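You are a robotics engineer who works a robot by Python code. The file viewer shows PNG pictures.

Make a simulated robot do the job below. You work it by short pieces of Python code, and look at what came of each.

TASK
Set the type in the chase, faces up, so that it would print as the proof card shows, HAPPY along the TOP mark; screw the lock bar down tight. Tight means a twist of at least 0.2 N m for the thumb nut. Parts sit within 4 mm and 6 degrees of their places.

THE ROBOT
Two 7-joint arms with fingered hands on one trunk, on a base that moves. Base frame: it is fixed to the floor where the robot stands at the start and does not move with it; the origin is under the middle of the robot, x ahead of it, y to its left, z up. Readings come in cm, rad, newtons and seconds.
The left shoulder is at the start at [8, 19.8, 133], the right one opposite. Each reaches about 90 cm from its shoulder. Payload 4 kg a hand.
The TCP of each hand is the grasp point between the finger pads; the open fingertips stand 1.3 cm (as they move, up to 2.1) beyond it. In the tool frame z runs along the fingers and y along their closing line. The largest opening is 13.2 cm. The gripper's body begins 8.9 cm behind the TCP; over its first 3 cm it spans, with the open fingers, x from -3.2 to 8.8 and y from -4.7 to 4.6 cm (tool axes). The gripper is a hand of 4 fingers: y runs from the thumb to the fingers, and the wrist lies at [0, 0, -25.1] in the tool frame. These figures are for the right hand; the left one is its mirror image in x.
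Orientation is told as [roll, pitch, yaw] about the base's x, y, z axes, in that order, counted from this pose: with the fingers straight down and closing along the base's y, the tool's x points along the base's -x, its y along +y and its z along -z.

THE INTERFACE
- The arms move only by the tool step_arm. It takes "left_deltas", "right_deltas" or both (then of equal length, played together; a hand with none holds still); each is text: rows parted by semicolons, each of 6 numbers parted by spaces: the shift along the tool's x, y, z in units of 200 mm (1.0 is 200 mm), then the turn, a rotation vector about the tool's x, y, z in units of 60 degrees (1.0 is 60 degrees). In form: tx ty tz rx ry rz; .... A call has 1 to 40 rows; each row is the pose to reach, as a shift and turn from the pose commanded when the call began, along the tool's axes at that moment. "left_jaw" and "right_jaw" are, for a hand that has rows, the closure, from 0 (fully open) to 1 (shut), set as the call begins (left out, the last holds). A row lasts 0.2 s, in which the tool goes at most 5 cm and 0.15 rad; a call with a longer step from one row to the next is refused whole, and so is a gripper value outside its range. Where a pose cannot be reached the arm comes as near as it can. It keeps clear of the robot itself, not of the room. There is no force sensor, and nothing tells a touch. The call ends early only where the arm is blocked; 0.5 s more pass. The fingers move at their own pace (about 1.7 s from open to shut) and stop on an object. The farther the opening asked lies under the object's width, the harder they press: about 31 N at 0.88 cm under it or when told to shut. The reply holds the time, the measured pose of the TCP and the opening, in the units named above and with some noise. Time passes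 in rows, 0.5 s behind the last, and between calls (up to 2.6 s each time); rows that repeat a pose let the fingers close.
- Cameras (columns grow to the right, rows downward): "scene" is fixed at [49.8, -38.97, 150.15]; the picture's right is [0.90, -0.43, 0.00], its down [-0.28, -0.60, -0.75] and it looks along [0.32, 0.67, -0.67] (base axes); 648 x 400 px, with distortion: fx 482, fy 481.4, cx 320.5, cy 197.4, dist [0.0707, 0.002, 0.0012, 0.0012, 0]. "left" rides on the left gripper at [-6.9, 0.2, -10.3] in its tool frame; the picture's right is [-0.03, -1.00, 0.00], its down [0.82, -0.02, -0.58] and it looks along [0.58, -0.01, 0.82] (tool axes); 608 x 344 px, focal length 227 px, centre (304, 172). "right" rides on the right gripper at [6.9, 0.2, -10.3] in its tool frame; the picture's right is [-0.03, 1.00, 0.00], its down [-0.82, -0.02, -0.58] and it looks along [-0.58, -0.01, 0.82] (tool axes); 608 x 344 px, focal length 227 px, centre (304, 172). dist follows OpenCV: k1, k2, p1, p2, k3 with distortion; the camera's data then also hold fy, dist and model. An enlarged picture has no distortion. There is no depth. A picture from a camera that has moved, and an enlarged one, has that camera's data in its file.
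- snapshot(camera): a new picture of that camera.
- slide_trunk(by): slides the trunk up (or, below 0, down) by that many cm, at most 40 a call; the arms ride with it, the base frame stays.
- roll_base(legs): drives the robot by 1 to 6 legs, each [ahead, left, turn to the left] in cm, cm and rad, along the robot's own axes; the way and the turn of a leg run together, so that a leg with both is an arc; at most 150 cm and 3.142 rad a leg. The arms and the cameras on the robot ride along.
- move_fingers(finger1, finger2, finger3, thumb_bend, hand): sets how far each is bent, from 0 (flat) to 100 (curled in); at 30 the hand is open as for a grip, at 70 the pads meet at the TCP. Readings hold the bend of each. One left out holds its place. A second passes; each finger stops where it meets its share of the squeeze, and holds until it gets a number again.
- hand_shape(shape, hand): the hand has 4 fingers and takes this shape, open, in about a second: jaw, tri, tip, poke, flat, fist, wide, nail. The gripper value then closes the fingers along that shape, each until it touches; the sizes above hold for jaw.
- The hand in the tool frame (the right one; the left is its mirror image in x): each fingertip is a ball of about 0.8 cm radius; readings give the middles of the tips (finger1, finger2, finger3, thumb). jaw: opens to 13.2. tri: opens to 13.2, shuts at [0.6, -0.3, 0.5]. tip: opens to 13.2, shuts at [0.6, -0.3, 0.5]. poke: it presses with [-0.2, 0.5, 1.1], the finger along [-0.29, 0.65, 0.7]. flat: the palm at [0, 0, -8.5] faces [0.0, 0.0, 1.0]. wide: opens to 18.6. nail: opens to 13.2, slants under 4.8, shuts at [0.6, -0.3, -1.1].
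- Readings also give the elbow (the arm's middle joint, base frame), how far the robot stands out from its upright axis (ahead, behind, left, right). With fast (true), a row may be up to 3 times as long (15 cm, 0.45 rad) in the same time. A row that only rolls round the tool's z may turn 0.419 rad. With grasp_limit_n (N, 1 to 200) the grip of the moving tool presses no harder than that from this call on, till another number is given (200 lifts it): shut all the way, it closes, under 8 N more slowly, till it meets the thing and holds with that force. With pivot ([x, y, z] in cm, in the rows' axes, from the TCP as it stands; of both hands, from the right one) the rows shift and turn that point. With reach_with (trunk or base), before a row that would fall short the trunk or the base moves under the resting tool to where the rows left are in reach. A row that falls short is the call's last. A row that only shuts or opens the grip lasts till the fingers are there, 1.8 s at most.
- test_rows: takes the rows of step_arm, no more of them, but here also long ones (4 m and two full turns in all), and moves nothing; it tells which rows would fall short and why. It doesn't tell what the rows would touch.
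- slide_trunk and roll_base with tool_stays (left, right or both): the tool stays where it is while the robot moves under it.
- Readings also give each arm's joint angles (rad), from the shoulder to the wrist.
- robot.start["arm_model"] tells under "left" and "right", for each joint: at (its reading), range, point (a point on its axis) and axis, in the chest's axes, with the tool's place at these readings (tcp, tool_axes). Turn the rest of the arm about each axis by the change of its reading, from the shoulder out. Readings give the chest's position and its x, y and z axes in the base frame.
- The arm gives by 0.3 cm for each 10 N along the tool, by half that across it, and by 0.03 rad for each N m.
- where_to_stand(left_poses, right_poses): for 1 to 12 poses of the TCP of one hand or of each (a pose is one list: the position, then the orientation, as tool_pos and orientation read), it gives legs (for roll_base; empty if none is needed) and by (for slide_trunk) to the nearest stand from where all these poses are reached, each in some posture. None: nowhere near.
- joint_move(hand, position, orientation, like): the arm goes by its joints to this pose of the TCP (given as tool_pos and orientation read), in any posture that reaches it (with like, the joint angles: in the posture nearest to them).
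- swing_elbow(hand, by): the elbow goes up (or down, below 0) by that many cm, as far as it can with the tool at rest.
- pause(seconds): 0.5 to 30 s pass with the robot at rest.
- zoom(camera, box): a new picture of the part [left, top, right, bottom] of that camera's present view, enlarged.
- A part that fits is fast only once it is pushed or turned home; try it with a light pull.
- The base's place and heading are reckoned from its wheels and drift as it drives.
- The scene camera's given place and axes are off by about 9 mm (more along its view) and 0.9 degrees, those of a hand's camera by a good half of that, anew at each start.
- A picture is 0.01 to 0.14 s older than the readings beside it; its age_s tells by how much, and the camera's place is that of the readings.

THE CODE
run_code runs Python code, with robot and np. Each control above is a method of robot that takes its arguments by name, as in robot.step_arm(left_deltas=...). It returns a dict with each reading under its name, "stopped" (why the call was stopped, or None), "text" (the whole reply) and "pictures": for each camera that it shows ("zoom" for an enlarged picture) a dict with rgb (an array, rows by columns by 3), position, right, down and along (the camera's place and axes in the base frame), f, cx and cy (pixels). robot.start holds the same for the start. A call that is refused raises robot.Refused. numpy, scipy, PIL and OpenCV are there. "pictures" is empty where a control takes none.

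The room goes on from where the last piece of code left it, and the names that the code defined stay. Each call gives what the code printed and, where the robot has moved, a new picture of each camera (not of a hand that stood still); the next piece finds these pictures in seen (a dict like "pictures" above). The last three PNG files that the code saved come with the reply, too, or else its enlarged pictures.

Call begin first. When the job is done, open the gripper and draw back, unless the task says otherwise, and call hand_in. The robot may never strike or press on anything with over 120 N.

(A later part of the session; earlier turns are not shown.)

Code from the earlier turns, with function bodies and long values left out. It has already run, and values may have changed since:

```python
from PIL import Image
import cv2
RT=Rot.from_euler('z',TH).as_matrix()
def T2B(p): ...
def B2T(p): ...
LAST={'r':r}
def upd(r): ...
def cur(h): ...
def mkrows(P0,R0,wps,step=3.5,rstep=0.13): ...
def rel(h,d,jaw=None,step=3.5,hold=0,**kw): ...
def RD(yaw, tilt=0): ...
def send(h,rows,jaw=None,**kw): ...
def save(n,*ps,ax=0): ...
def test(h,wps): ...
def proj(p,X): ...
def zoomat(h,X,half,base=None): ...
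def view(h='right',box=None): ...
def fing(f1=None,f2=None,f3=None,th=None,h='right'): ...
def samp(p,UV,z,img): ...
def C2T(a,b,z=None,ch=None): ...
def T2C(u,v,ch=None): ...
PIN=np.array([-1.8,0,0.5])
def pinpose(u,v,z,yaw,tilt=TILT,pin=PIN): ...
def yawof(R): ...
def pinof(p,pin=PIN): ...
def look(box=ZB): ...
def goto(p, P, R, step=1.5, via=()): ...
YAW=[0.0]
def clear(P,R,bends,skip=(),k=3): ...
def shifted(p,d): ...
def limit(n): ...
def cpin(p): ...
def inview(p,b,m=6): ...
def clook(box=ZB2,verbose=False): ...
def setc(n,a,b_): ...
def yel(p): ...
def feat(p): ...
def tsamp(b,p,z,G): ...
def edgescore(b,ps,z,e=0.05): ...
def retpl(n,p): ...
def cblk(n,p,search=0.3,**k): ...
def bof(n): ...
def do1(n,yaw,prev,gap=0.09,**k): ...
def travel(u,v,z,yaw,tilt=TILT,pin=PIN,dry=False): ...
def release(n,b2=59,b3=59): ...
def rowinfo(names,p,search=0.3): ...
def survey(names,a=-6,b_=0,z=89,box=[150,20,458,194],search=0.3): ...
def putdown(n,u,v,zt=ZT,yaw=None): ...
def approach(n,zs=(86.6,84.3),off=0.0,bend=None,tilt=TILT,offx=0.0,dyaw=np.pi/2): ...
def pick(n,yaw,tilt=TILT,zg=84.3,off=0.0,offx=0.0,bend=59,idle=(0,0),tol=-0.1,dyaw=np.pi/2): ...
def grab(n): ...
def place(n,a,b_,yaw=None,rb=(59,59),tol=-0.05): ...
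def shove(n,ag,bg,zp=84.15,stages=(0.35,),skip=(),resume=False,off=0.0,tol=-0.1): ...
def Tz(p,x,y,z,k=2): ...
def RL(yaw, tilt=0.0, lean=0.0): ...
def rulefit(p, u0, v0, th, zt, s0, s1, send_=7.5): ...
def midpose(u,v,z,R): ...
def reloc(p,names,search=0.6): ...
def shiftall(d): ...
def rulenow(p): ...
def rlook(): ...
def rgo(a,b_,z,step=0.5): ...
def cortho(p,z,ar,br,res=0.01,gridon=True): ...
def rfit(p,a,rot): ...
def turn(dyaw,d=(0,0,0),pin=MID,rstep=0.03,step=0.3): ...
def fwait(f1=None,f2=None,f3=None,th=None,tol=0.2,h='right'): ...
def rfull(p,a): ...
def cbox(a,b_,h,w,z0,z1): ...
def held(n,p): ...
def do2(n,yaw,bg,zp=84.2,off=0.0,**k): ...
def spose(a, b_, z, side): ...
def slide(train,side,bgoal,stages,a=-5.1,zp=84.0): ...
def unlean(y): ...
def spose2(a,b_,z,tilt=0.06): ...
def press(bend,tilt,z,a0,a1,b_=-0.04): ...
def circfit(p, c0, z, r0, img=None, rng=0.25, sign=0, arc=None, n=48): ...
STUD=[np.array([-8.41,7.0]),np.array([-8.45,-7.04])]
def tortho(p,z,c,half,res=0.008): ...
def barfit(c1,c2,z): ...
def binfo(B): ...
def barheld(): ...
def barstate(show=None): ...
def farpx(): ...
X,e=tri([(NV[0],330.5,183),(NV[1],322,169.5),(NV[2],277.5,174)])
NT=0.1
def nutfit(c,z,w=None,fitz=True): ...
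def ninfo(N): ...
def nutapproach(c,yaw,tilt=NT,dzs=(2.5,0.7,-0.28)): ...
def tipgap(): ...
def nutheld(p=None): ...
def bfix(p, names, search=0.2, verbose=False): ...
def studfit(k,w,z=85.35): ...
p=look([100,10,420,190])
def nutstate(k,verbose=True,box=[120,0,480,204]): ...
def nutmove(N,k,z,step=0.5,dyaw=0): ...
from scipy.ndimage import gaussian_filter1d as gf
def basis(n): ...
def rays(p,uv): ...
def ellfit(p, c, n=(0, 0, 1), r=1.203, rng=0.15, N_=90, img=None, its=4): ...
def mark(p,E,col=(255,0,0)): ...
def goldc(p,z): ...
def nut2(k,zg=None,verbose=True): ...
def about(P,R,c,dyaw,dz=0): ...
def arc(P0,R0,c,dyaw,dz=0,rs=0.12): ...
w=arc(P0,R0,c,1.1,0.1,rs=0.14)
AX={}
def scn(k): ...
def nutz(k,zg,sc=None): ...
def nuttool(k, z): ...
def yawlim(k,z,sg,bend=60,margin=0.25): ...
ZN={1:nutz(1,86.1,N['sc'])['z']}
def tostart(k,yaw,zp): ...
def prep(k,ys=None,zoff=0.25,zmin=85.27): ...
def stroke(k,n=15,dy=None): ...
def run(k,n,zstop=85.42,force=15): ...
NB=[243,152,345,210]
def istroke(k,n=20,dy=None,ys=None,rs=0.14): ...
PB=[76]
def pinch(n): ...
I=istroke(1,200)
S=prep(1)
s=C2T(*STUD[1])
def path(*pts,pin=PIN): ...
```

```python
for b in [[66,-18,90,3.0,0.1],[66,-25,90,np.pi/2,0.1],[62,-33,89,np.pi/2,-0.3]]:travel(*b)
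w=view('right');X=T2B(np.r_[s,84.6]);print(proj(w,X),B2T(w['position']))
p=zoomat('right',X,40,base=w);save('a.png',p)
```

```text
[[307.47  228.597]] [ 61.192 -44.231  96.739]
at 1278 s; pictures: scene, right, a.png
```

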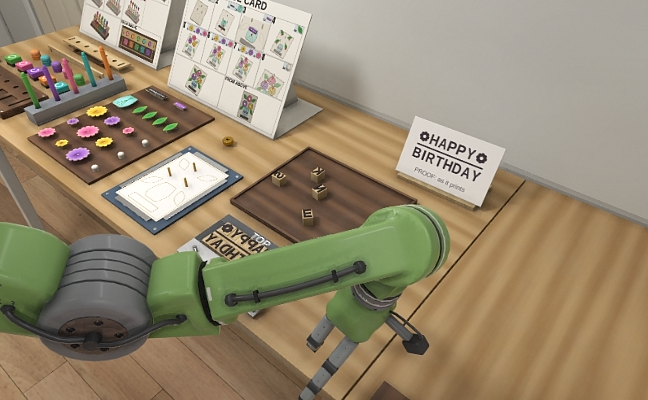

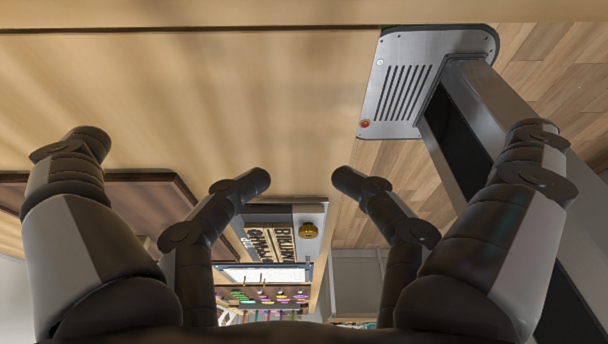

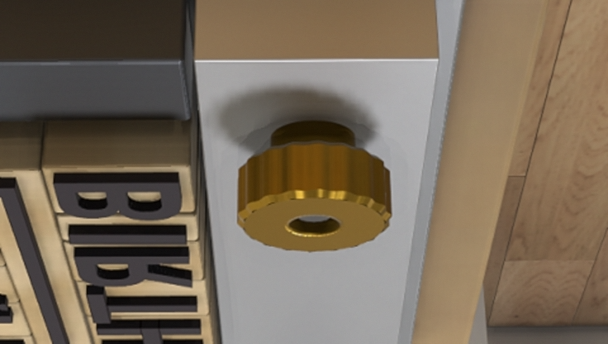

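```python
p=zoomat('right',X,25,base=w)
c,n,q,E=ellfit(p,np.r_[s,85.6],rng=0.3,its=6);print(c,n,q)
o=B2T(p['position']);d=c-o;t=(s[1]-o[1])/d[1];c2=o+d*t;print('on axis',c2)
sh=np.r_[s,ZN[1]]-c2;pp=shifted(p,T2B(sh));print(sh)
im=pp['rgb'].copy();an=np.linspace(0,2*np.pi,48)
def circ(im,p,c,r,col):
    for e in proj(p,(np.array(c)+np.c_[r*np.cos(an),r*np.sin(an),0*an])@RT.T):cv2.circle(im,(int(e[0]),int(e[1])),1,col,-1)
circ(im,pp,np.r_[s,ZN[1]],1.203,(255,0,0));circ(im,pp,np.r_[s,83.95],0.7,(0,255,0))
for a_ in np.arange(-10.4,-6.3,0.2):
    e=proj(pp,T2B(C2T(a_,-9.93,83.95)))[0];cv2.circle(im,(int(e[0]),int(e[1])),1,(0,0,255),-1)
g=np.clip((p['rgb']/255.)**0.55*255,0,255).astype(np.uint8)
save('a.png',im[::-1,::-1].copy(),g[::-1,::-1].copy(),ax=1)
```

```text
[ 61.534 -15.927  85.613] [0.004 0.001] 0.8888888888888888
on axis [ 61.536 -15.787  85.558]
[ 0.084 -0.     0.032]
at 1278 s; pictures: a.png
```

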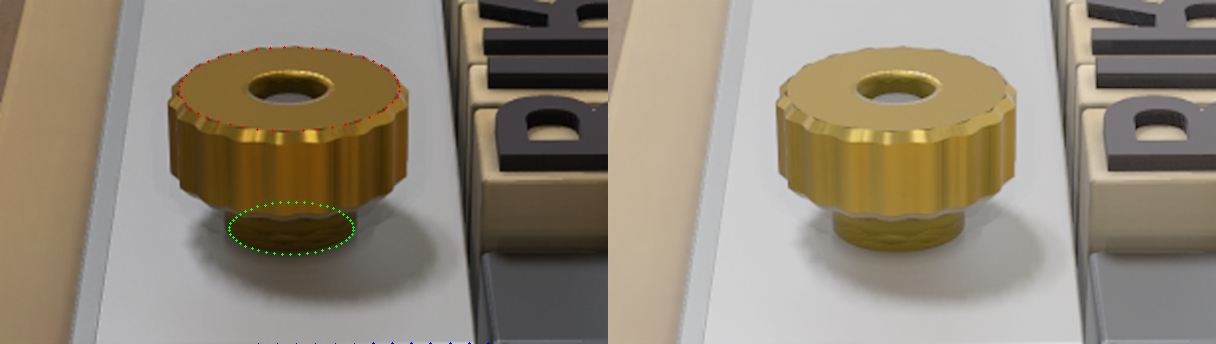

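```python
travel(66,-25,93,np.pi/2,0.1);travel(68,-20,93,3.0,0.1)
ims=[]
for sh_ in ('tri','tip'):
    upd(robot.hand_shape(shape=sh_,hand='right'));upd(robot.pause(seconds=0.8))
    for j in (0.55,0.7,0.8):
        send('right',[np.zeros(6)],j);upd(robot.pause(seconds=0.6));r=LAST['r'];print(sh_,j,r['right_width'],r['right_fingertips'],r['right_bend'])
    ims.append(view('right'))
save('a.png',*ims,ax=1)
```

```text
tri 0.55 5.92 [[1.87, 3.7, 0.56], [-1.78, 3.74, 0.52], [-1.84, -3.81, 0.5], [1.83, -3.65, 0.48]] [52.0, 52.0, 52.0, 52.0]
tri 0.7 3.99 [[1.82, 2.8, 0.52], [-1.76, 2.84, 0.51], [-1.84, -2.79, 0.45], [1.78, -2.73, 0.47]] [58.0, 58.0, 58.0, 58.0]
tri 0.8 2.63 [[1.76, 2.15, 0.52], [-1.91, 2.12, 0.54], [-1.85, -2.08, 0.53], [1.75, -2.1, 0.57]] [62.0, 62.0, 62.0, 62.0]
tip 0.55 5.93 [[1.83, 3.84, 0.46], [-1.83, 3.81, 0.55], [-1.8, -3.76, 0.49], [1.77, -3.8, 0.44]] [52.0, 52.0, 52.0, 52.0]
tip 0.7 4.03 [[1.76, 2.72, 0.5], [-1.77, 2.61, 0.46], [-1.86, -2.83, 0.47], [1.87, -2.83, 0.53]] [58.0, 58.0, 58.0, 58.0]
tip 0.8 2.7 [[1.86, 2.18, 0.49], [-1.83, 2.13, 0.55], [-1.78, -2.1, 0.51], [1.8, -2.07, 0.5]] [62.0, 62.0, 62.0, 62.0]
at 1299 s; pictures: scene, right, a.png
```

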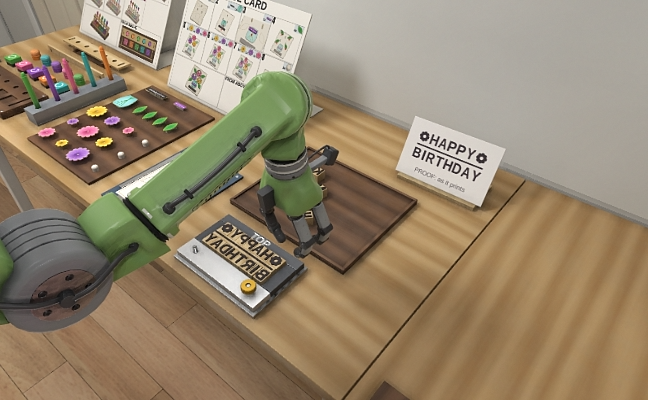

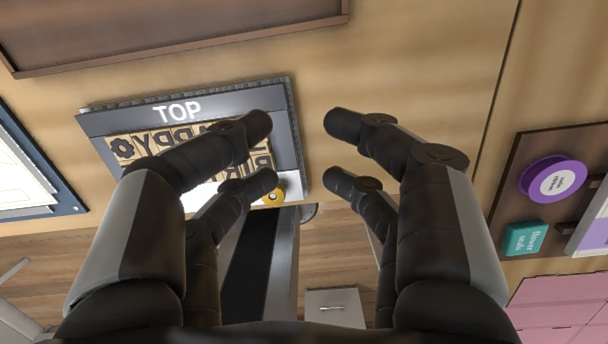

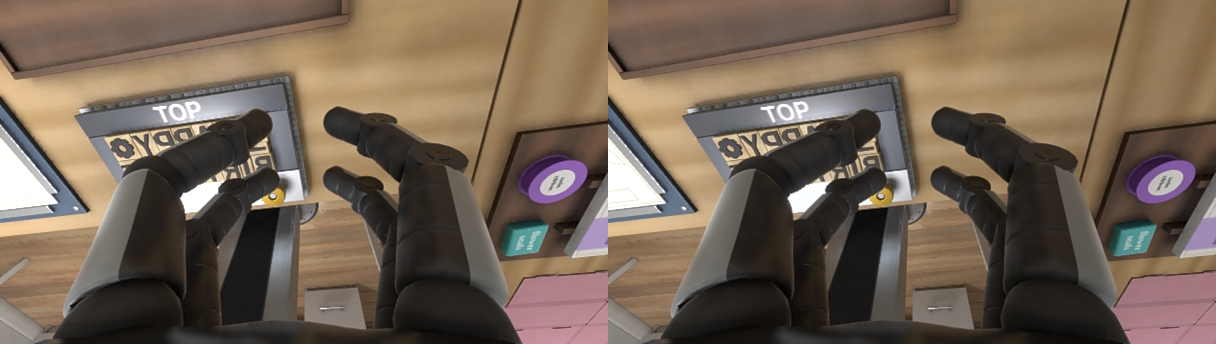

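```python
fwait(0,60,60,0,tol=0.3)
def phase(p,c,show=False,nl=None):
    c,n,q,E=ellfit(p,c,rng=0.25,its=5);an=np.linspace(0,2*np.pi,720,endpoint=False);D=np.c_[np.cos(an),np.sin(an)]
    a=p['rgb'].astype(float);L=np.log(a[...,0]+a[...,1]+10)
    strip=np.array([samp(p,c[:2]+D*r,c[2],L)[0] for r in np.arange(1.1,1.45,0.005)])
    g=strip[21:28].mean(0);g=g-gf(g,20,mode='wrap')
    F=np.array([np.sum(g*np.exp(-1j*k*an)) for k in range(10,30)]);k=nl or 10+np.abs(F).argmax()
    if show:print('lobes',k,np.round(np.abs(F),0))
    return np.degrees(np.angle(-F[k-10].conjugate())/k)%(360/k),q,strip
out=[]
for x in I:
    ph,q,strip=phase(x,np.r_[AX[1],85.58],True);print(ph,q);out.append(np.clip((strip-3.5)*90,0,255).astype(np.uint8))
Image.fromarray(np.concatenate(out,0)).resize((1440,560)).save('a.png')
```

```text
lobes 18 [ 8. 14.  4. 13.  7.  2. 53. 30. 77. 12. 11.  5. 12.  8.  4.  4.  6.  1.  5.  3.]
17.9027142708679 0.9333333333333333
lobes 16 [31. 10. 16.  7. 12. 14. 72. 29. 62. 21. 15. 15. 19. 10.  4.  6.  3.  4.  3.  6.]
14.83061535316482 0.8777777777777778
lobes 18 [ 2. 28. 17.  4.  5. 28. 40. 23. 70. 26. 22.  7. 10. 14. 10.  9.  5. 10.  8.  4.]
4.139907883151725 0.8777777777777778
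lobes 18 [12. 13.  7. 10. 15. 26. 54. 52. 83. 27. 11.  7. 13.  8.  1.  1.  8.  4.  3.  5.]
5.422100883615368 0.9555555555555556
at 1301 s; pictures: scene, right, a.png
```

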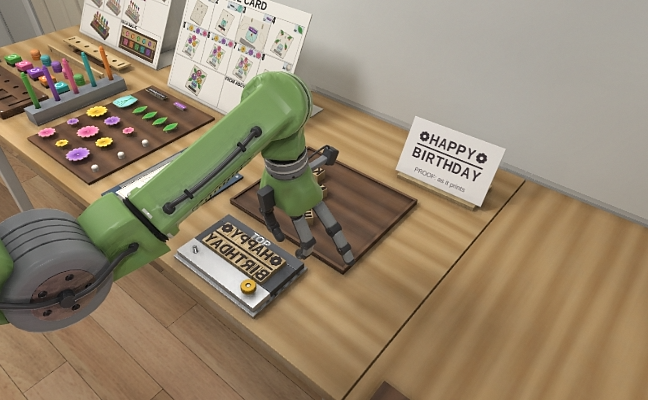

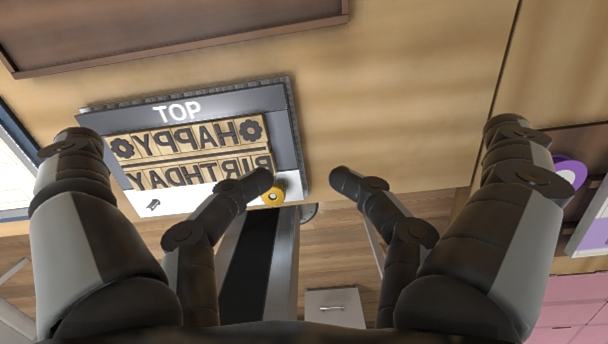

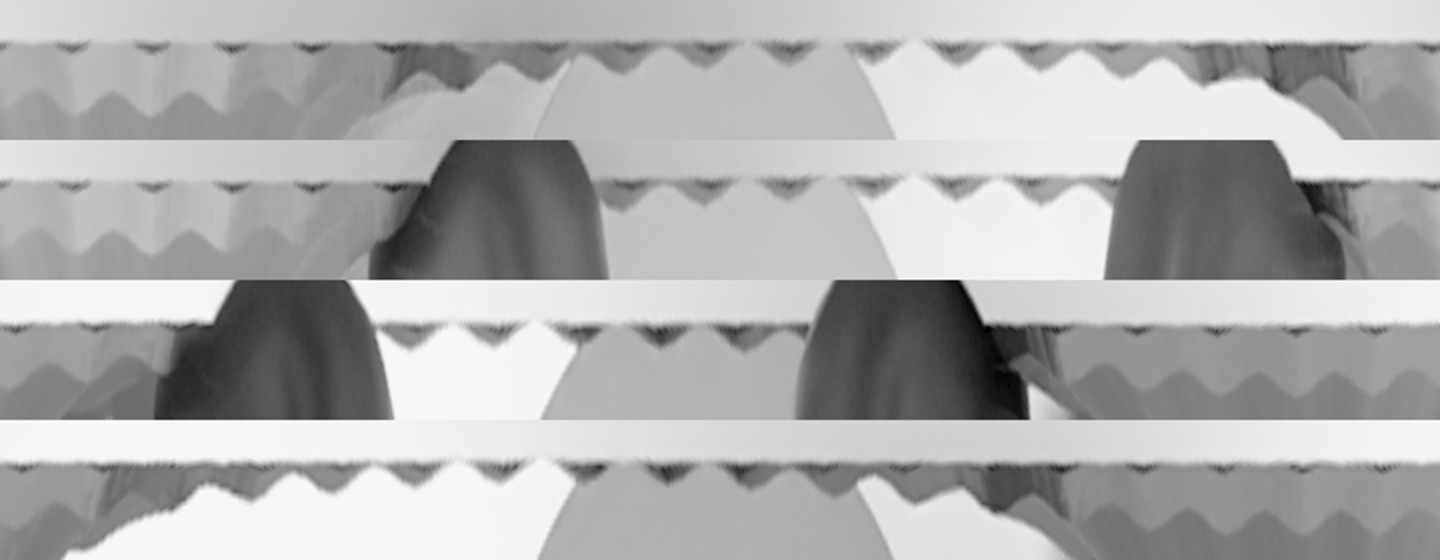

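```python
def phase(p,c):
    c,n,q,E=ellfit(p,c,rng=0.25,its=5);an=np.linspace(0,2*np.pi,720,endpoint=False);D=np.c_[np.cos(an),np.sin(an)]
    a=p['rgb'].astype(float);L=np.log(a[...,0]+a[...,1]+10)
    g=np.mean([samp(p,c[:2]+D*r,c[2],L)[0] for r in np.arange(1.205,1.24,0.005)],0);g=g-gf(g,20,mode='wrap')
    d=B2T(p['position'])[:2]-c[:2];a0=np.arctan2(d[1],d[0]);dd=np.abs((an-a0+np.pi)%(2*np.pi)-np.pi)
    wt=np.clip((0.95-dd)/0.3,0,1)+0.5*np.clip((0.8-(np.pi-dd))/0.3,0,1)
    F=np.sum(wt*g*np.exp(-18j*an));return np.degrees(np.angle(-F.conjugate())/18)%20,c
print([round(phase(x,np.r_[AX[1],85.58])[0],1) for x in I])
travel(AX[1][0],AX[1][1],89,3.6,NT);travel(AX[1][0],AX[1][1],86.6,3.6,NT)
def seat(k,yaw,dz=0.38):
    # open fingers round the nut, tip centres dz below its top, by the hand camera
    tostart(k,yaw,ZN[k]-dz+0.25)
    for it in range(4):
        cm,c,cz,q,p=nuttool(k,ZN[k]);pin=pinof(p);zt=0.5*(c[2]+ZN[k]);d=np.r_[cm[:2]-pin[:2],zt-dz-pin[2]];e=RD(yawof(p['R'])).T@T2B(d)
        print('  seat e',e,'pin z %.2f nut %.2f'%(pin[2],c[2]))
        if abs(e[0])<0.1 and abs(e[1])<0.15 and abs(d[2])<0.07 or it==3:break
        goto(p,p['P']+T2B(d),p['R'],step=0.3)
    return dict(p=p,piv=p['R'].T@(T2B(cm)-p['P']))
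def nshot(k):
    x=view('right',NB);ph,c=phase(x,B2T(x['P']+x['R']@PIV[0]));ft=np.array(LAST['r']['right_fingertips'])[1:3]
    print('  phase %.1f yaw %.4f nut in tool'%(ph,yawof(x['R'])),x['R'].T@(T2B(c)-x['P']),'tips',ft.ravel(),'z %.2f'%pinof(x)[2]);return x,ph
S=seat(1,3.6);PIV=[S['piv']];ims=[nshot(1)[0]]
PB[0]=72;pinch(200);ims.append(nshot(1)[0])
save('a.png',*ims,ax=1);save('b.png',scn(1))
```

```text
[np.float64(17.8), np.float64(17.8), np.float64(4.0), np.float64(5.6)]
  seat e [-0.145 -0.013  0.214] pin z 85.42 nut 85.58
  seat e [ 0.081 -0.007  0.025] pin z 85.19 nut 85.51
  phase 5.7 yaw 3.6056 nut in tool [-1.713 -0.01   0.189] tips [-1.81  2.49  0.52 -1.85 -2.42  0.51] z 85.19
  phase 5.6 yaw 3.6053 nut in tool [-1.676  0.02   0.262] tips [-1.77  1.89  0.66 -1.8  -1.88  0.69] z 85.26
at 1306 s; pictures: scene, right, a.png, b.png
```

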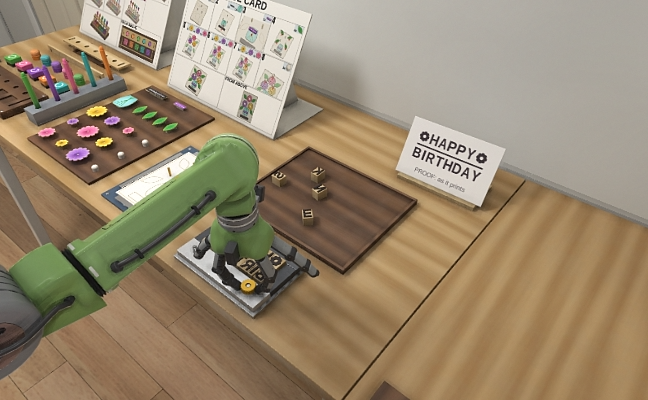

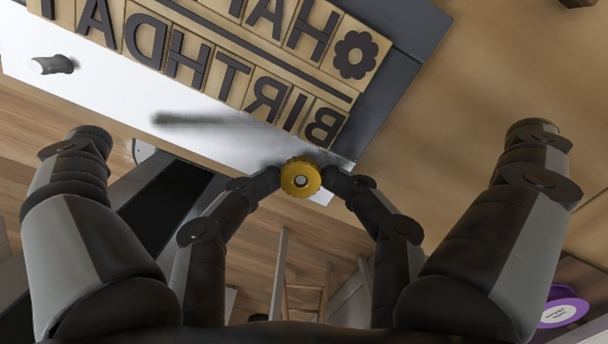

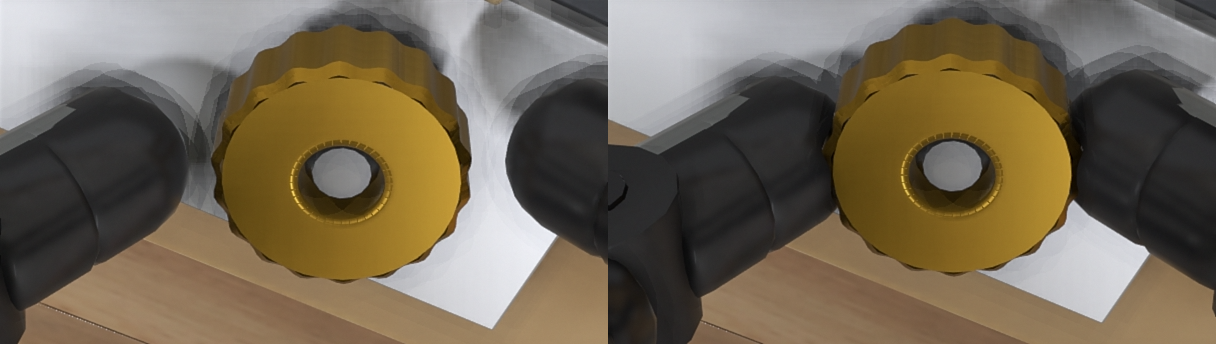

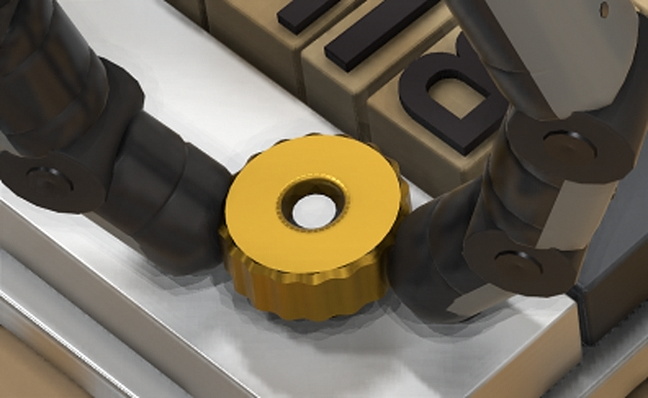

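```python
def twist(dy,rs=0.149,**kw):
    P0,R0=cur('right');piv=PIV[0].copy();piv[1]=0.5*(piv[1]+tipgap()[2])
    r=send('right',mkrows(P0,R0,arc(P0,R0,P0+R0@piv,dy,0,rs=rs),5,rs+0.001),**kw);YAW[0]+=dy;return r
ycmd=3.6056
for i in range(4):
    r=twist(-0.149);ycmd-=0.149;print('cmd %.4f read %.4f'%(ycmd,yawof(cur('right')[1])),'q7',r['right_joint angles'][6]);ims.append(nshot(1)[0])
save('a.png',ims[-3],ims[-1],ax=1)
```

```text
cmd 3.4566 read 3.4487 q7 -2.642
  phase 4.6 yaw 3.4528 nut in tool [-1.625  0.025  0.288] tips [-1.82  1.78  0.68 -1.8  -1.88  0.69] z 85.31
cmd 3.3076 read 3.3023 q7 -2.487
  phase 5.0 yaw 3.3002 nut in tool [-1.641  0.044  0.292] tips [-1.82  1.78  0.68 -1.8  -1.88  0.69] z 85.37
cmd 3.1586 read 3.1525 q7 -2.339
  phase 4.1 yaw 3.1538 nut in tool [-1.745  0.022  0.269] tips [-1.82  1.78  0.68 -1.85 -1.65  0.68] z 85.33
cmd 3.0096 read 3.0055 q7 -2.196
  phase 3.9 yaw 3.0052 nut in tool [-1.793  0.037  0.278] tips [-1.82  1.78  0.68 -1.85 -1.65  0.68] z 85.27
at 1309 s; pictures: scene, right, a.png
```

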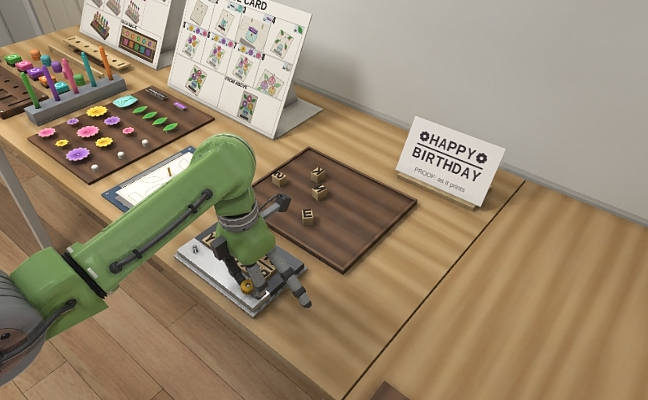

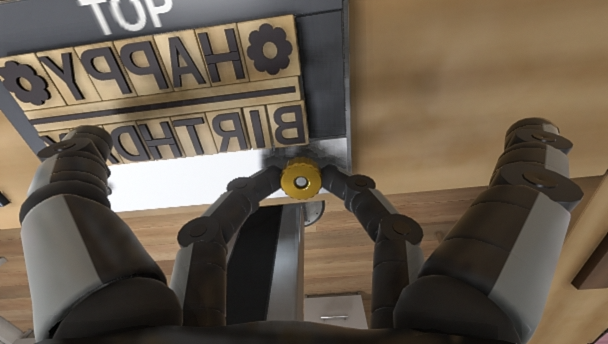

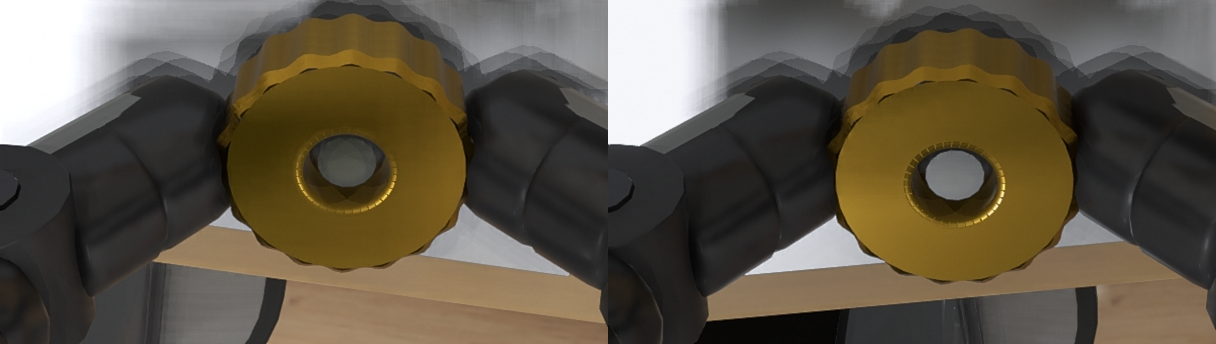

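```python
WB=[90,0,400,175]
def spring(p1,p2,z=85.04):
    # planar motion of the hand between two pictures, from features on the type; (du,dv,dyaw,scale)
    g1=cv2.cvtColor(p1['rgb'],cv2.COLOR_RGB2GRAY);g2=cv2.cvtColor(p2['rgb'],cv2.COLOR_RGB2GRAY)
    pts=cv2.goodFeaturesToTrack(g1,300,0.05,6).reshape(-1,2)
    cam=B2T(p1['position']);Rr=rays(p1,pts+0.5);X=cam+Rr*((z-cam[2])/Rr[:,2])[:,None];ab=np.array([T2C(x[0],x[1]) for x in X])
    m=(ab[:,0]>-6.0)&(ab[:,0]<2)&(np.abs(ab[:,1])<7.6);pts=pts[m];X=X[m]
    q,st_,_=cv2.calcOpticalFlowPyrLK(g1,g2,pts.astype(np.float32),None,winSize=(15,15),maxLevel=3);ok=st_.ravel()==1
    Rr=rays(p1,q[ok]+0.5);Y=cam+Rr*((z-cam[2])/Rr[:,2])[:,None];X=X[ok,:2];Y=Y[:,:2]
    M,inl=cv2.estimateAffinePartial2D(Y-cam[:2],X-cam[:2],method=cv2.RANSAC,ransacReprojThreshold=0.025)
    sc=np.hypot(M[0,0],M[1,0]);return np.r_[M[:,2],(cam[2]-z)*(sc-1)],np.arctan2(M[1,0],M[0,0]),int(inl.sum())
twist(-0.1)
p1=look(WB);upd(robot.pause(seconds=1));p2=look(WB);print('hold',spring(p1,p2))
release(0,60,60);p3=look(WB);print('release',spring(p2,p3));print(yawof(p1['R']),yawof(p2['R']),yawof(p3['R']))
x=nshot(1)
```

```text
hold (array([-0.05 , -0.092, -0.015]), np.float64(-0.01501673762258962), 103)
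release (array([-0.039, -0.042, -0.143]), np.float64(-0.004640409454339226), 96)
2.9081992026172356 2.908347910210076 2.9036123222563255
  phase 18.1 yaw 2.9036 nut in tool [-1.327  0.072 -0.372] tips [-1.8   2.6   0.45 -1.84 -2.43  0.54] z 85.13
at 1312 s; pictures: scene, right, 2358_zoom.png, 2362_zoom.png, 2363_zoom.png
```

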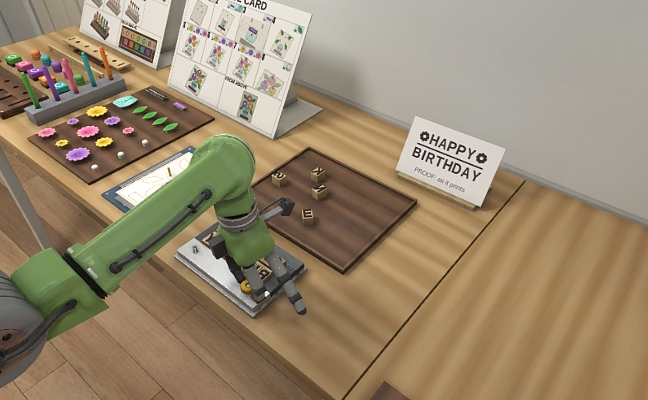

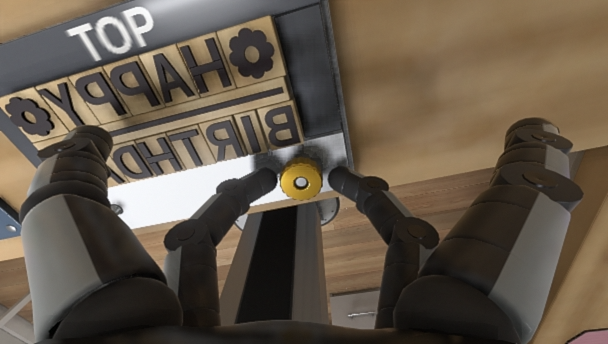

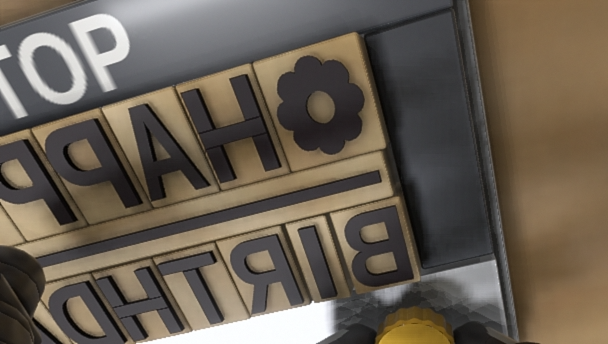

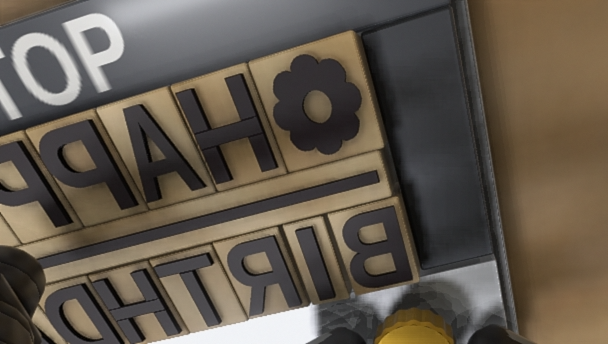

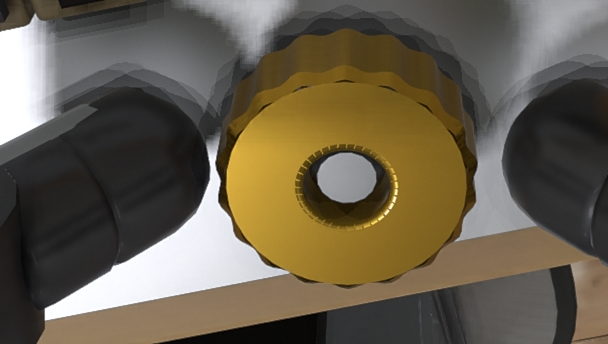

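```python
print(p1.get('age_s'),p2.get('age_s'))
rel('right',[0,0,0.3],step=0.3)
twist(0.5)
for i in range(3):
    t1=twist(-0.1)['t'];p1=look(WB);upd(robot.pause(seconds=1));p2=look(WB);print('hold',spring(p1,p2),p1.get('age_s'),yawof(p1['R']),yawof(p2['R']))
release(0,60,60);p3=look(WB);print('release',spring(p2,p3))
print(list(p1.keys()))
save('a.png',view('right'))
```

```text
0.12 0.09
hold (array([-0.046, -0.034, -0.017]), np.float64(-0.006650479652360555), 95) 0.105 3.3015723619311306 3.3015619168512087
hold (array([ 0.015, -0.113,  0.   ]), np.float64(-0.010538990404269165), 130) 0.11 3.20240878730318 3.203421042910498
hold (array([-0.034, -0.019,  0.   ]), np.float64(0.0013033560299993753), 131) 0.114 3.101721634190169 3.1033284214831083
release (array([ 0.001, -0.001,  0.003]), np.float64(4.8670751139934675e-05), 138)
['position', 'right', 'down', 'along', 'f', 'cx', 'cy', 'age_s', 'rgb', 'hand', 'R', 'P']
at 1320 s; pictures: scene, right, a.png
```

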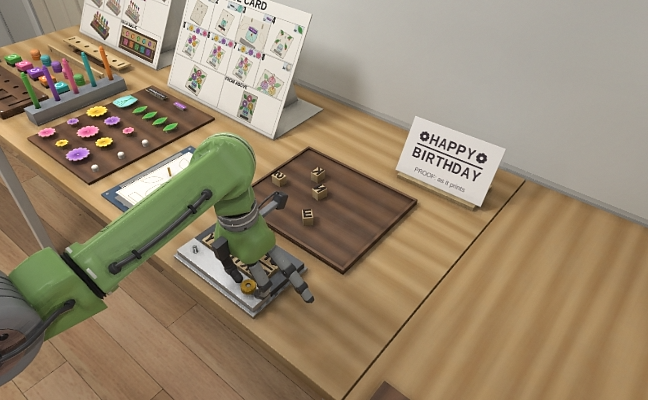

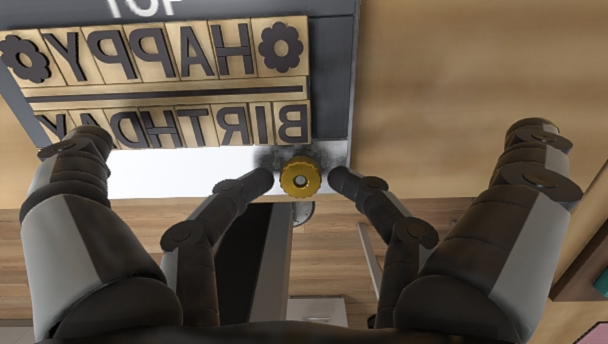

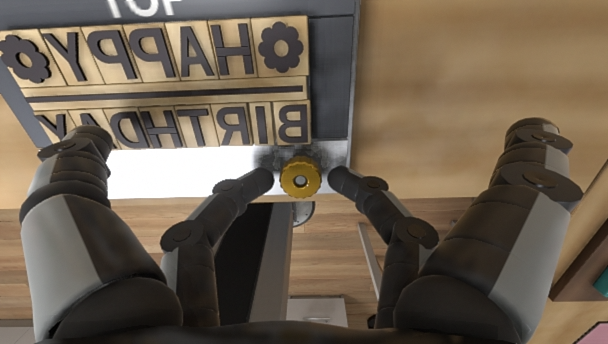

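```python
rel('right',[0,0,4],step=1.5);travel(66,-18,91,3.1,0.1)
def ftm(n=1):
    upd(robot.pause(seconds=0.8));return np.array(LAST['r']['right_fingertips'])
ims=[]
for n in (10,20,200):
    limit(200);fing(None,66,66,None);ftm();limit(n);fing(None,85,85,None);ftm();ftm();f=ftm();print('fingers',n,f[1:3].ravel(),LAST['r']['right_bend']);ims.append(view('right',NB))
limit(200);fing(None,62,62,None);fwait(62,62,62,62,tol=0.3)
send('right',[np.zeros(6)],1.0);ftm();f=ftm();print('jaw',f.ravel(),LAST['r']['right_bend'],LAST['r']['right_width'],LAST['r']['right_shape']);ims.append(view('right',NB))
save('a.png',np.concatenate([i['rgb'] for i in ims[:2]],1),np.concatenate([i['rgb'] for i in ims[2:]],1))
```

```text
fingers 10 [-1.71  0.59  0.32 -1.76 -0.65  0.25] [0.0, 71.0, 71.0, 17.0]
fingers 20 [-1.84  0.54  0.08 -1.86 -0.62  0.14] [0.0, 72.0, 72.0, 22.0]
fingers 200 [-1.74  0.63  0.08 -1.85 -0.5  -0.01] [0.0, 72.0, 73.0, 13.0]
jaw [ 1.81  0.57  0.54 -1.86  0.45  0.46 -1.76 -0.38  0.36  1.78 -0.27  0.34] [71.0, 72.0, 72.0, 70.0] 0.03 tip
at 1348 s; pictures: scene, right, a.png
```

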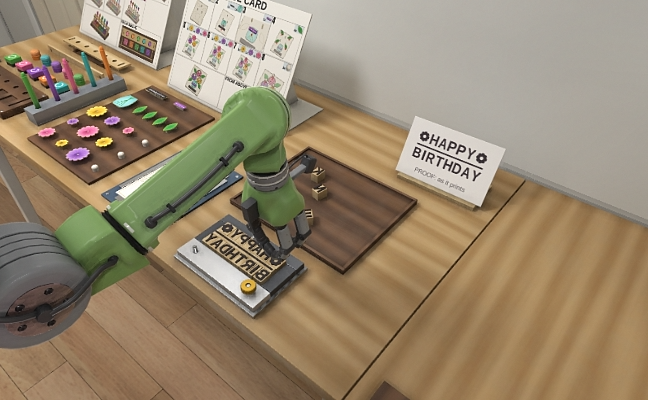

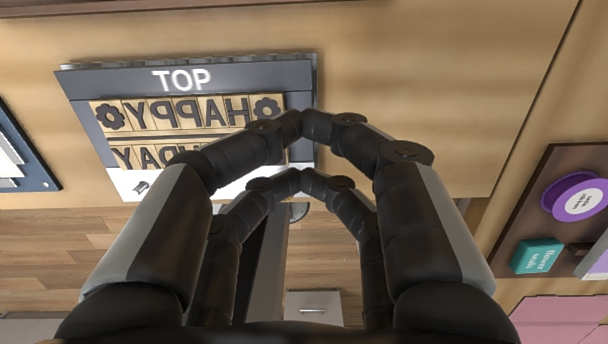

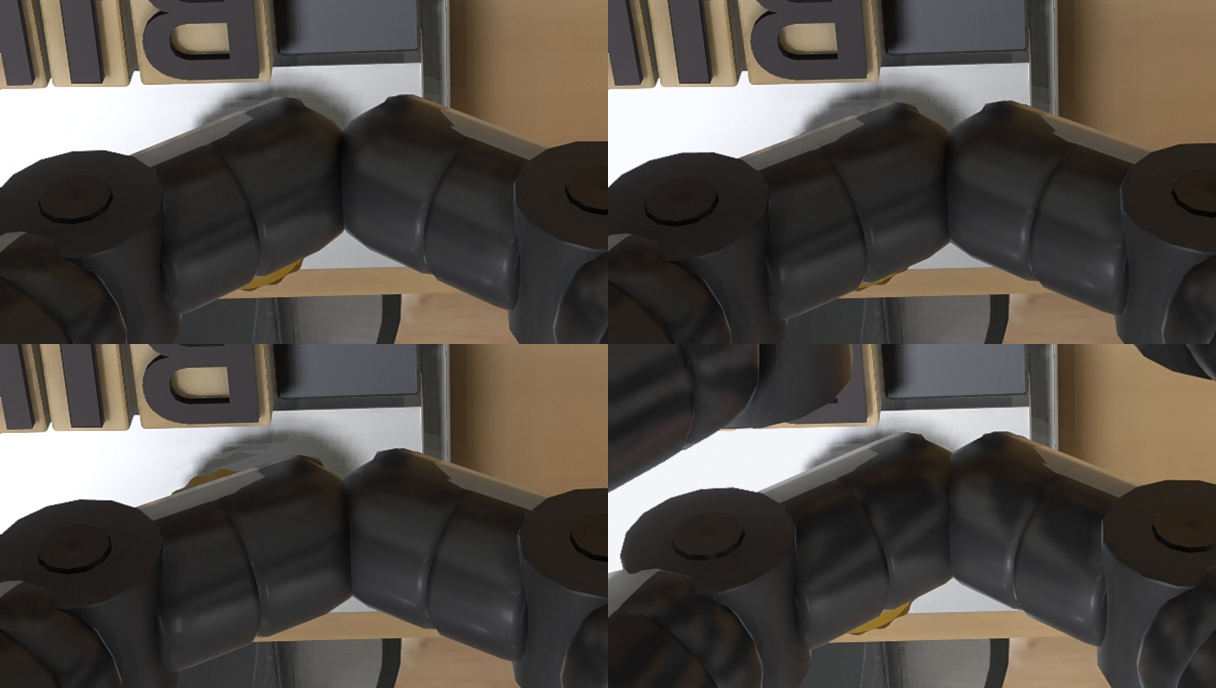

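```python
upd(robot.hand_shape(shape='jaw',hand='right'));send('right',[np.zeros(6)],0.74);upd(robot.pause(seconds=1));print(LAST['r']['right_fingertips'])
GP=np.array([1.8,0,0.5]);GT=-0.06
def jpose(k,yaw,z):return pinpose(*AX[k],z,yaw,GT,GP)
def jclear(k,yaw,z,b=60):return clear(*jpose(k,yaw,z),[b]*4,skip=('studR','studL','floor'),k=3)
for y in (3.7,3.5,3.14,2.8,2.65):print(y,jclear(1,y,85.15))
print(travel(*AX[1],87.2,3.6,GT,GP,dry=True))
```

```text
[[1.82, 2.5, 0.5], [-1.92, 2.56, 0.53], [-1.83, -2.44, 0.53], [1.78, -2.47, 0.56]]
3.7 [('bar', 0.37), ('wallR', 0.58), ('B', 0.76)]
3.5 [('bar', 0.37), ('wallR', 0.85), ('B', 1.18)]
3.14 [('bar', 0.37), ('R', 1.29), ('I', 1.32)]
2.8 [('bar', 0.37), ('R', 0.46), ('I', 0.49)]
2.65 [('R', 0.13), ('I', 0.15), ('bar', 0.37)]
every row is in reach
at 1352 s; pictures: scene, right
```

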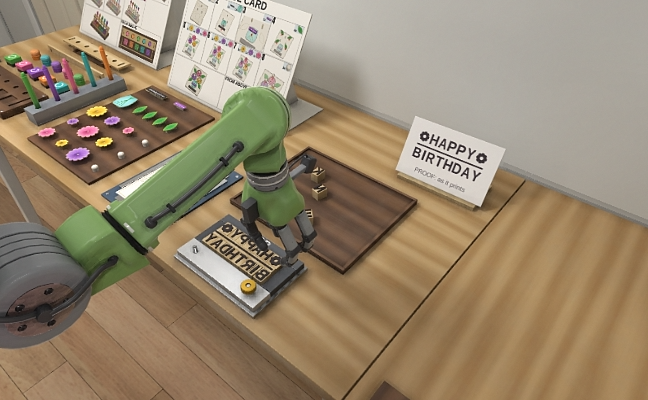

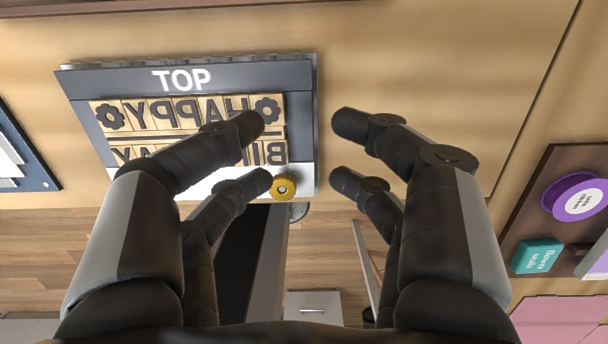

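```python
NB2=[243,100,355,163]
def wait(t=0.6):upd(robot.pause(seconds=t))
def jmove(k,yaw,z):
    P0,R0=cur('right');y0=yawof(R0);y0=y0+2*np.pi*np.round((np.pi-y0)/(2*np.pi));a=B2T(P0+R0@GP);b=np.r_[AX[k],z]
    n=max(1,int(np.ceil(abs(yaw-y0)/0.14)),int(np.ceil(abs(z-a[2])/0.6)))
    w=[pinpose(*(a+(b-a)*s),y0+(yaw-y0)*s,GT,GP) for s in np.arange(1,n+1)/n]
    r=send('right',mkrows(P0,R0,w,1,0.149));YAW[0]=yaw
    if r['stopped'] or np.linalg.norm(cur('right')[0]-w[-1][0])>0.5:raise RuntimeError('short')
def jseat(k,yaw,dz=0.36,verbose=True,tol=(0.1,0.15,0.07)):
    jmove(k,yaw,ZN[k]-dz+0.1)
    for it in range(4):
        wait(0.5);cm,c,cz,q,p=nuttool(k,ZN[k]);pin=pinof(p,GP);zt=0.5*(c[2]+ZN[k]);d=np.r_[cm[:2]-pin[:2],zt-dz-pin[2]];e=RD(yawof(p['R'])).T@T2B(d)
        if verbose:print('  seat e',e,'pin z %.2f nut %.2f q %.2f'%(pin[2],c[2],q))
        if q<0.6 or np.abs(d).max()>0.7:raise RuntimeError('nut fit')
        if (np.abs(e)<tol).all() or it==3:break
        goto(p,p['P']+T2B(d),p['R'],step=0.3)
    PIV[0]=p['R'].T@(T2B(cm)-p['P']);return p
def jshot(k):
    x=view('right',NB2);g=B2T(x['P']+x['R']@PIV[0]);N=nutfit(g,g[2],None,fitz=False) if False else None
    ph,c=phase(x,np.r_[g[:2],g[2]]);ft=np.array(LAST['r']['right_fingertips'])
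    print('  phase %.1f yaw %.4f nut in tool'%(ph,yawof(x['R'])),x['R'].T@(T2B(c)-x['P']),'tips',ft[[0,3],1:].ravel(),'z %.2f'%pinof(x,GP)[2]);return x,ph
travel(*AX[1],88.5,3.6,GT,GP);travel(*AX[1],86.9,3.6,GT,GP)
jseat(1,3.6);x,ph=jshot(1);save('a.png',x);save('b.png',scn(1))
```

```text
seat e [ 0.166  0.087 -0.23 ] pin z 85.24 nut 86.07 q 0.67
  seat e [-0.085 -0.005  0.08 ] pin z 85.56 nut 86.09 q 0.69
  seat e [ 0.047  0.025 -0.043] pin z 85.49 nut 86.19 q 0.69
  phase 5.9 yaw 3.6026 nut in tool [ 1.887  0.038 -0.037] tips [ 2.5   0.5  -2.47  0.56] z 85.49
at 1358 s; pictures: scene, right, a.png, b.png
```

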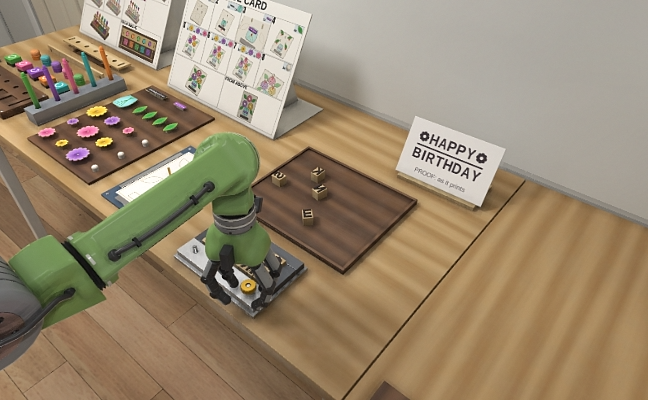

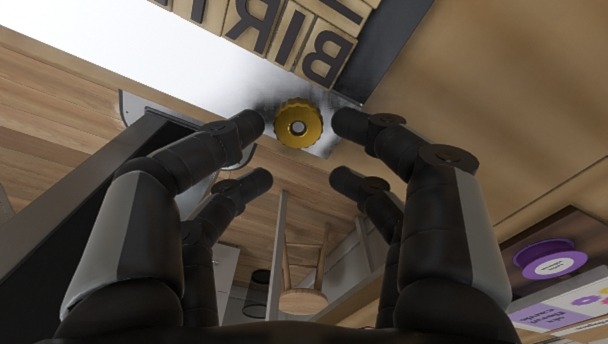

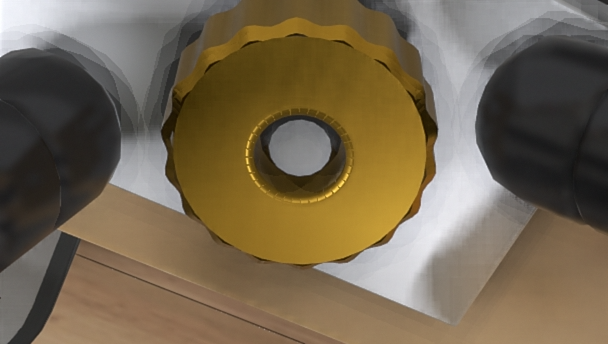

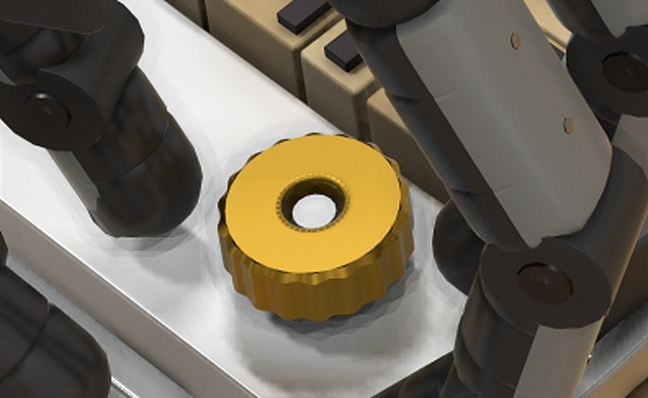

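```python
def borefit(k,p=None):
    # centre of the nut from the rim of its bore on the known plane
    s=AX[k];p=p or zoomat('right',T2B(np.r_[s,ZN[k]]),51,base=dict(look(),f=226.9,cx=304.,cy=172.))
    N=nutfit(np.r_[s,ZN[k]],ZN[k],None,fitz=False) if False else None
    a=p['rgb'].astype(float);gold=np.clip((a[...,0]+a[...,1])/2-1.6*a[...,2],0,None)
    an=np.linspace(0,2*np.pi,24,endpoint=False);D=np.c_[np.cos(an),np.sin(an)];best=None
    for du in np.arange(-0.5,0.51,0.05):
        for dv in np.arange(-0.5,0.51,0.05):
            g=samp(p,np.vstack([s+[du,dv]+D*r for r in(0.56,0.8,1.1)]),ZN[k],gold)[0];h=samp(p,s+[du,dv]+D*0.33,ZN[k],gold)[0]
            sc_=g.mean()-1.5*g.std()-0.7*h.mean()
            if best is None or sc_>best[0]:best=(sc_,du,dv)
    c=s+best[1:];c,r,q=circfit(p,c,ZN[k],1.2,rng=0.07,n=72,sign=-1,img=gold)
    return c,r,q,p
def phase2(p,c,z):
    an=np.linspace(0,2*np.pi,720,endpoint=False);D=np.c_[np.cos(an),np.sin(an)];c,r=c[:2],c[2]
    a=p['rgb'].astype(float);L=np.log(a[...,0]+a[...,1]+10)
    g=np.mean([samp(p,c+D*(r+x),z,L)[0] for x in np.arange(0,0.035,0.005)],0);g=g-gf(g,20,mode='wrap')
    d=B2T(p['position'])[:2]-c[:2];a0=np.arctan2(d[1],d[0]);dd=np.abs((an-a0+np.pi)%(2*np.pi)-np.pi)
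    wt=np.clip((0.95-dd)/0.3,0,1)+0.5*np.clip((0.8-(np.pi-dd))/0.3,0,1)
    F=np.sum(wt*g*np.exp(-18j*an));return np.degrees(np.angle(-F.conjugate())/18)%20
def jseat(k,yaw,dz=0.36,verbose=True,tol=(0.1,0.15,0.07),move=True):
    if move:jmove(k,yaw,ZN[k]-dz+0.05)
    for it in range(4):
        wait(0.5);c,r,q,p=borefit(k);pin=pinof(p,GP);d=np.r_[c-pin[:2],ZN[k]-dz-pin[2]];e=RD(yawof(p['R'])).T@T2B(d)
        if verbose:print('  seat e',e,'pin z %.2f r %.3f q %.2f'%(pin[2],r,q))
        if q<0.5 or np.abs(d).max()>0.7:raise RuntimeError('nut fit')
        if (np.abs(e)<tol).all() or it==3:break
        goto(p,p['P']+T2B(d),p['R'],step=0.3)
    PIV[0]=p['R'].T@(T2B(np.r_[c,ZN[k]])-p['P']);return p
def jshot(k):
    c,r,q,x=borefit(k);ph=phase2(x,np.r_[c,r],ZN[k]);ft=np.array(LAST['r']['right_fingertips'])
    print('  phase %.1f yaw %.4f r %.3f q %.2f nut in tool'%(ph,yawof(x['R']),r,q),x['R'].T@(T2B(np.r_[c,ZN[k]])-x['P']),'tips',ft[[0,3],1:].ravel(),'z %.2f'%pinof(x,GP)[2]);return x,ph
jseat(1,3.6,move=False);x,ph=jshot(1)
WB2=[130,0,400,152]
pa=look(WB2);send('right',[np.zeros(6)],1.0,grasp_limit_n=200);wait(1.5);pb=look(WB2);print('close',spring(pa,pb),LAST['r']['right_fingertips'],LAST['r']['right_width'])
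y,ph=jshot(1);save('a.png',x,y,ax=1);save('b.png',scn(1))
```

```text
seat e [-0.023  0.011  0.256] pin z 85.49 r 1.272 q 0.92
  seat e [ 0.082  0.04  -0.081] pin z 85.15 r 1.256 q 0.86
  seat e [-0.093 -0.026 -0.073] pin z 85.16 r 1.186 q 0.67
  seat e [0.048 0.017 0.075] pin z 85.31 r 1.261 q 0.86
  phase 19.0 yaw 3.6006 r 1.261 q 0.86 nut in tool [1.832 0.019 0.213] tips [ 2.5   0.5  -2.47  0.56] z 85.31
close (array([ 0.057,  0.014, -0.083]), np.float64(-0.0013011264249641816), 17) [[1.81, 1.64, 0.4], [-1.82, 0.49, 0.45], [-1.77, -0.45, 0.48], [1.79, -1.84, 0.4]] 1.54
  phase 14.8 yaw 3.6038 r 1.261 q 0.62 nut in tool [ 1.752 -0.002  0.173] tips [ 1.64  0.4  -1.84  0.4 ] z 85.26
at 1364 s; pictures: scene, right, a.png, b.png
```

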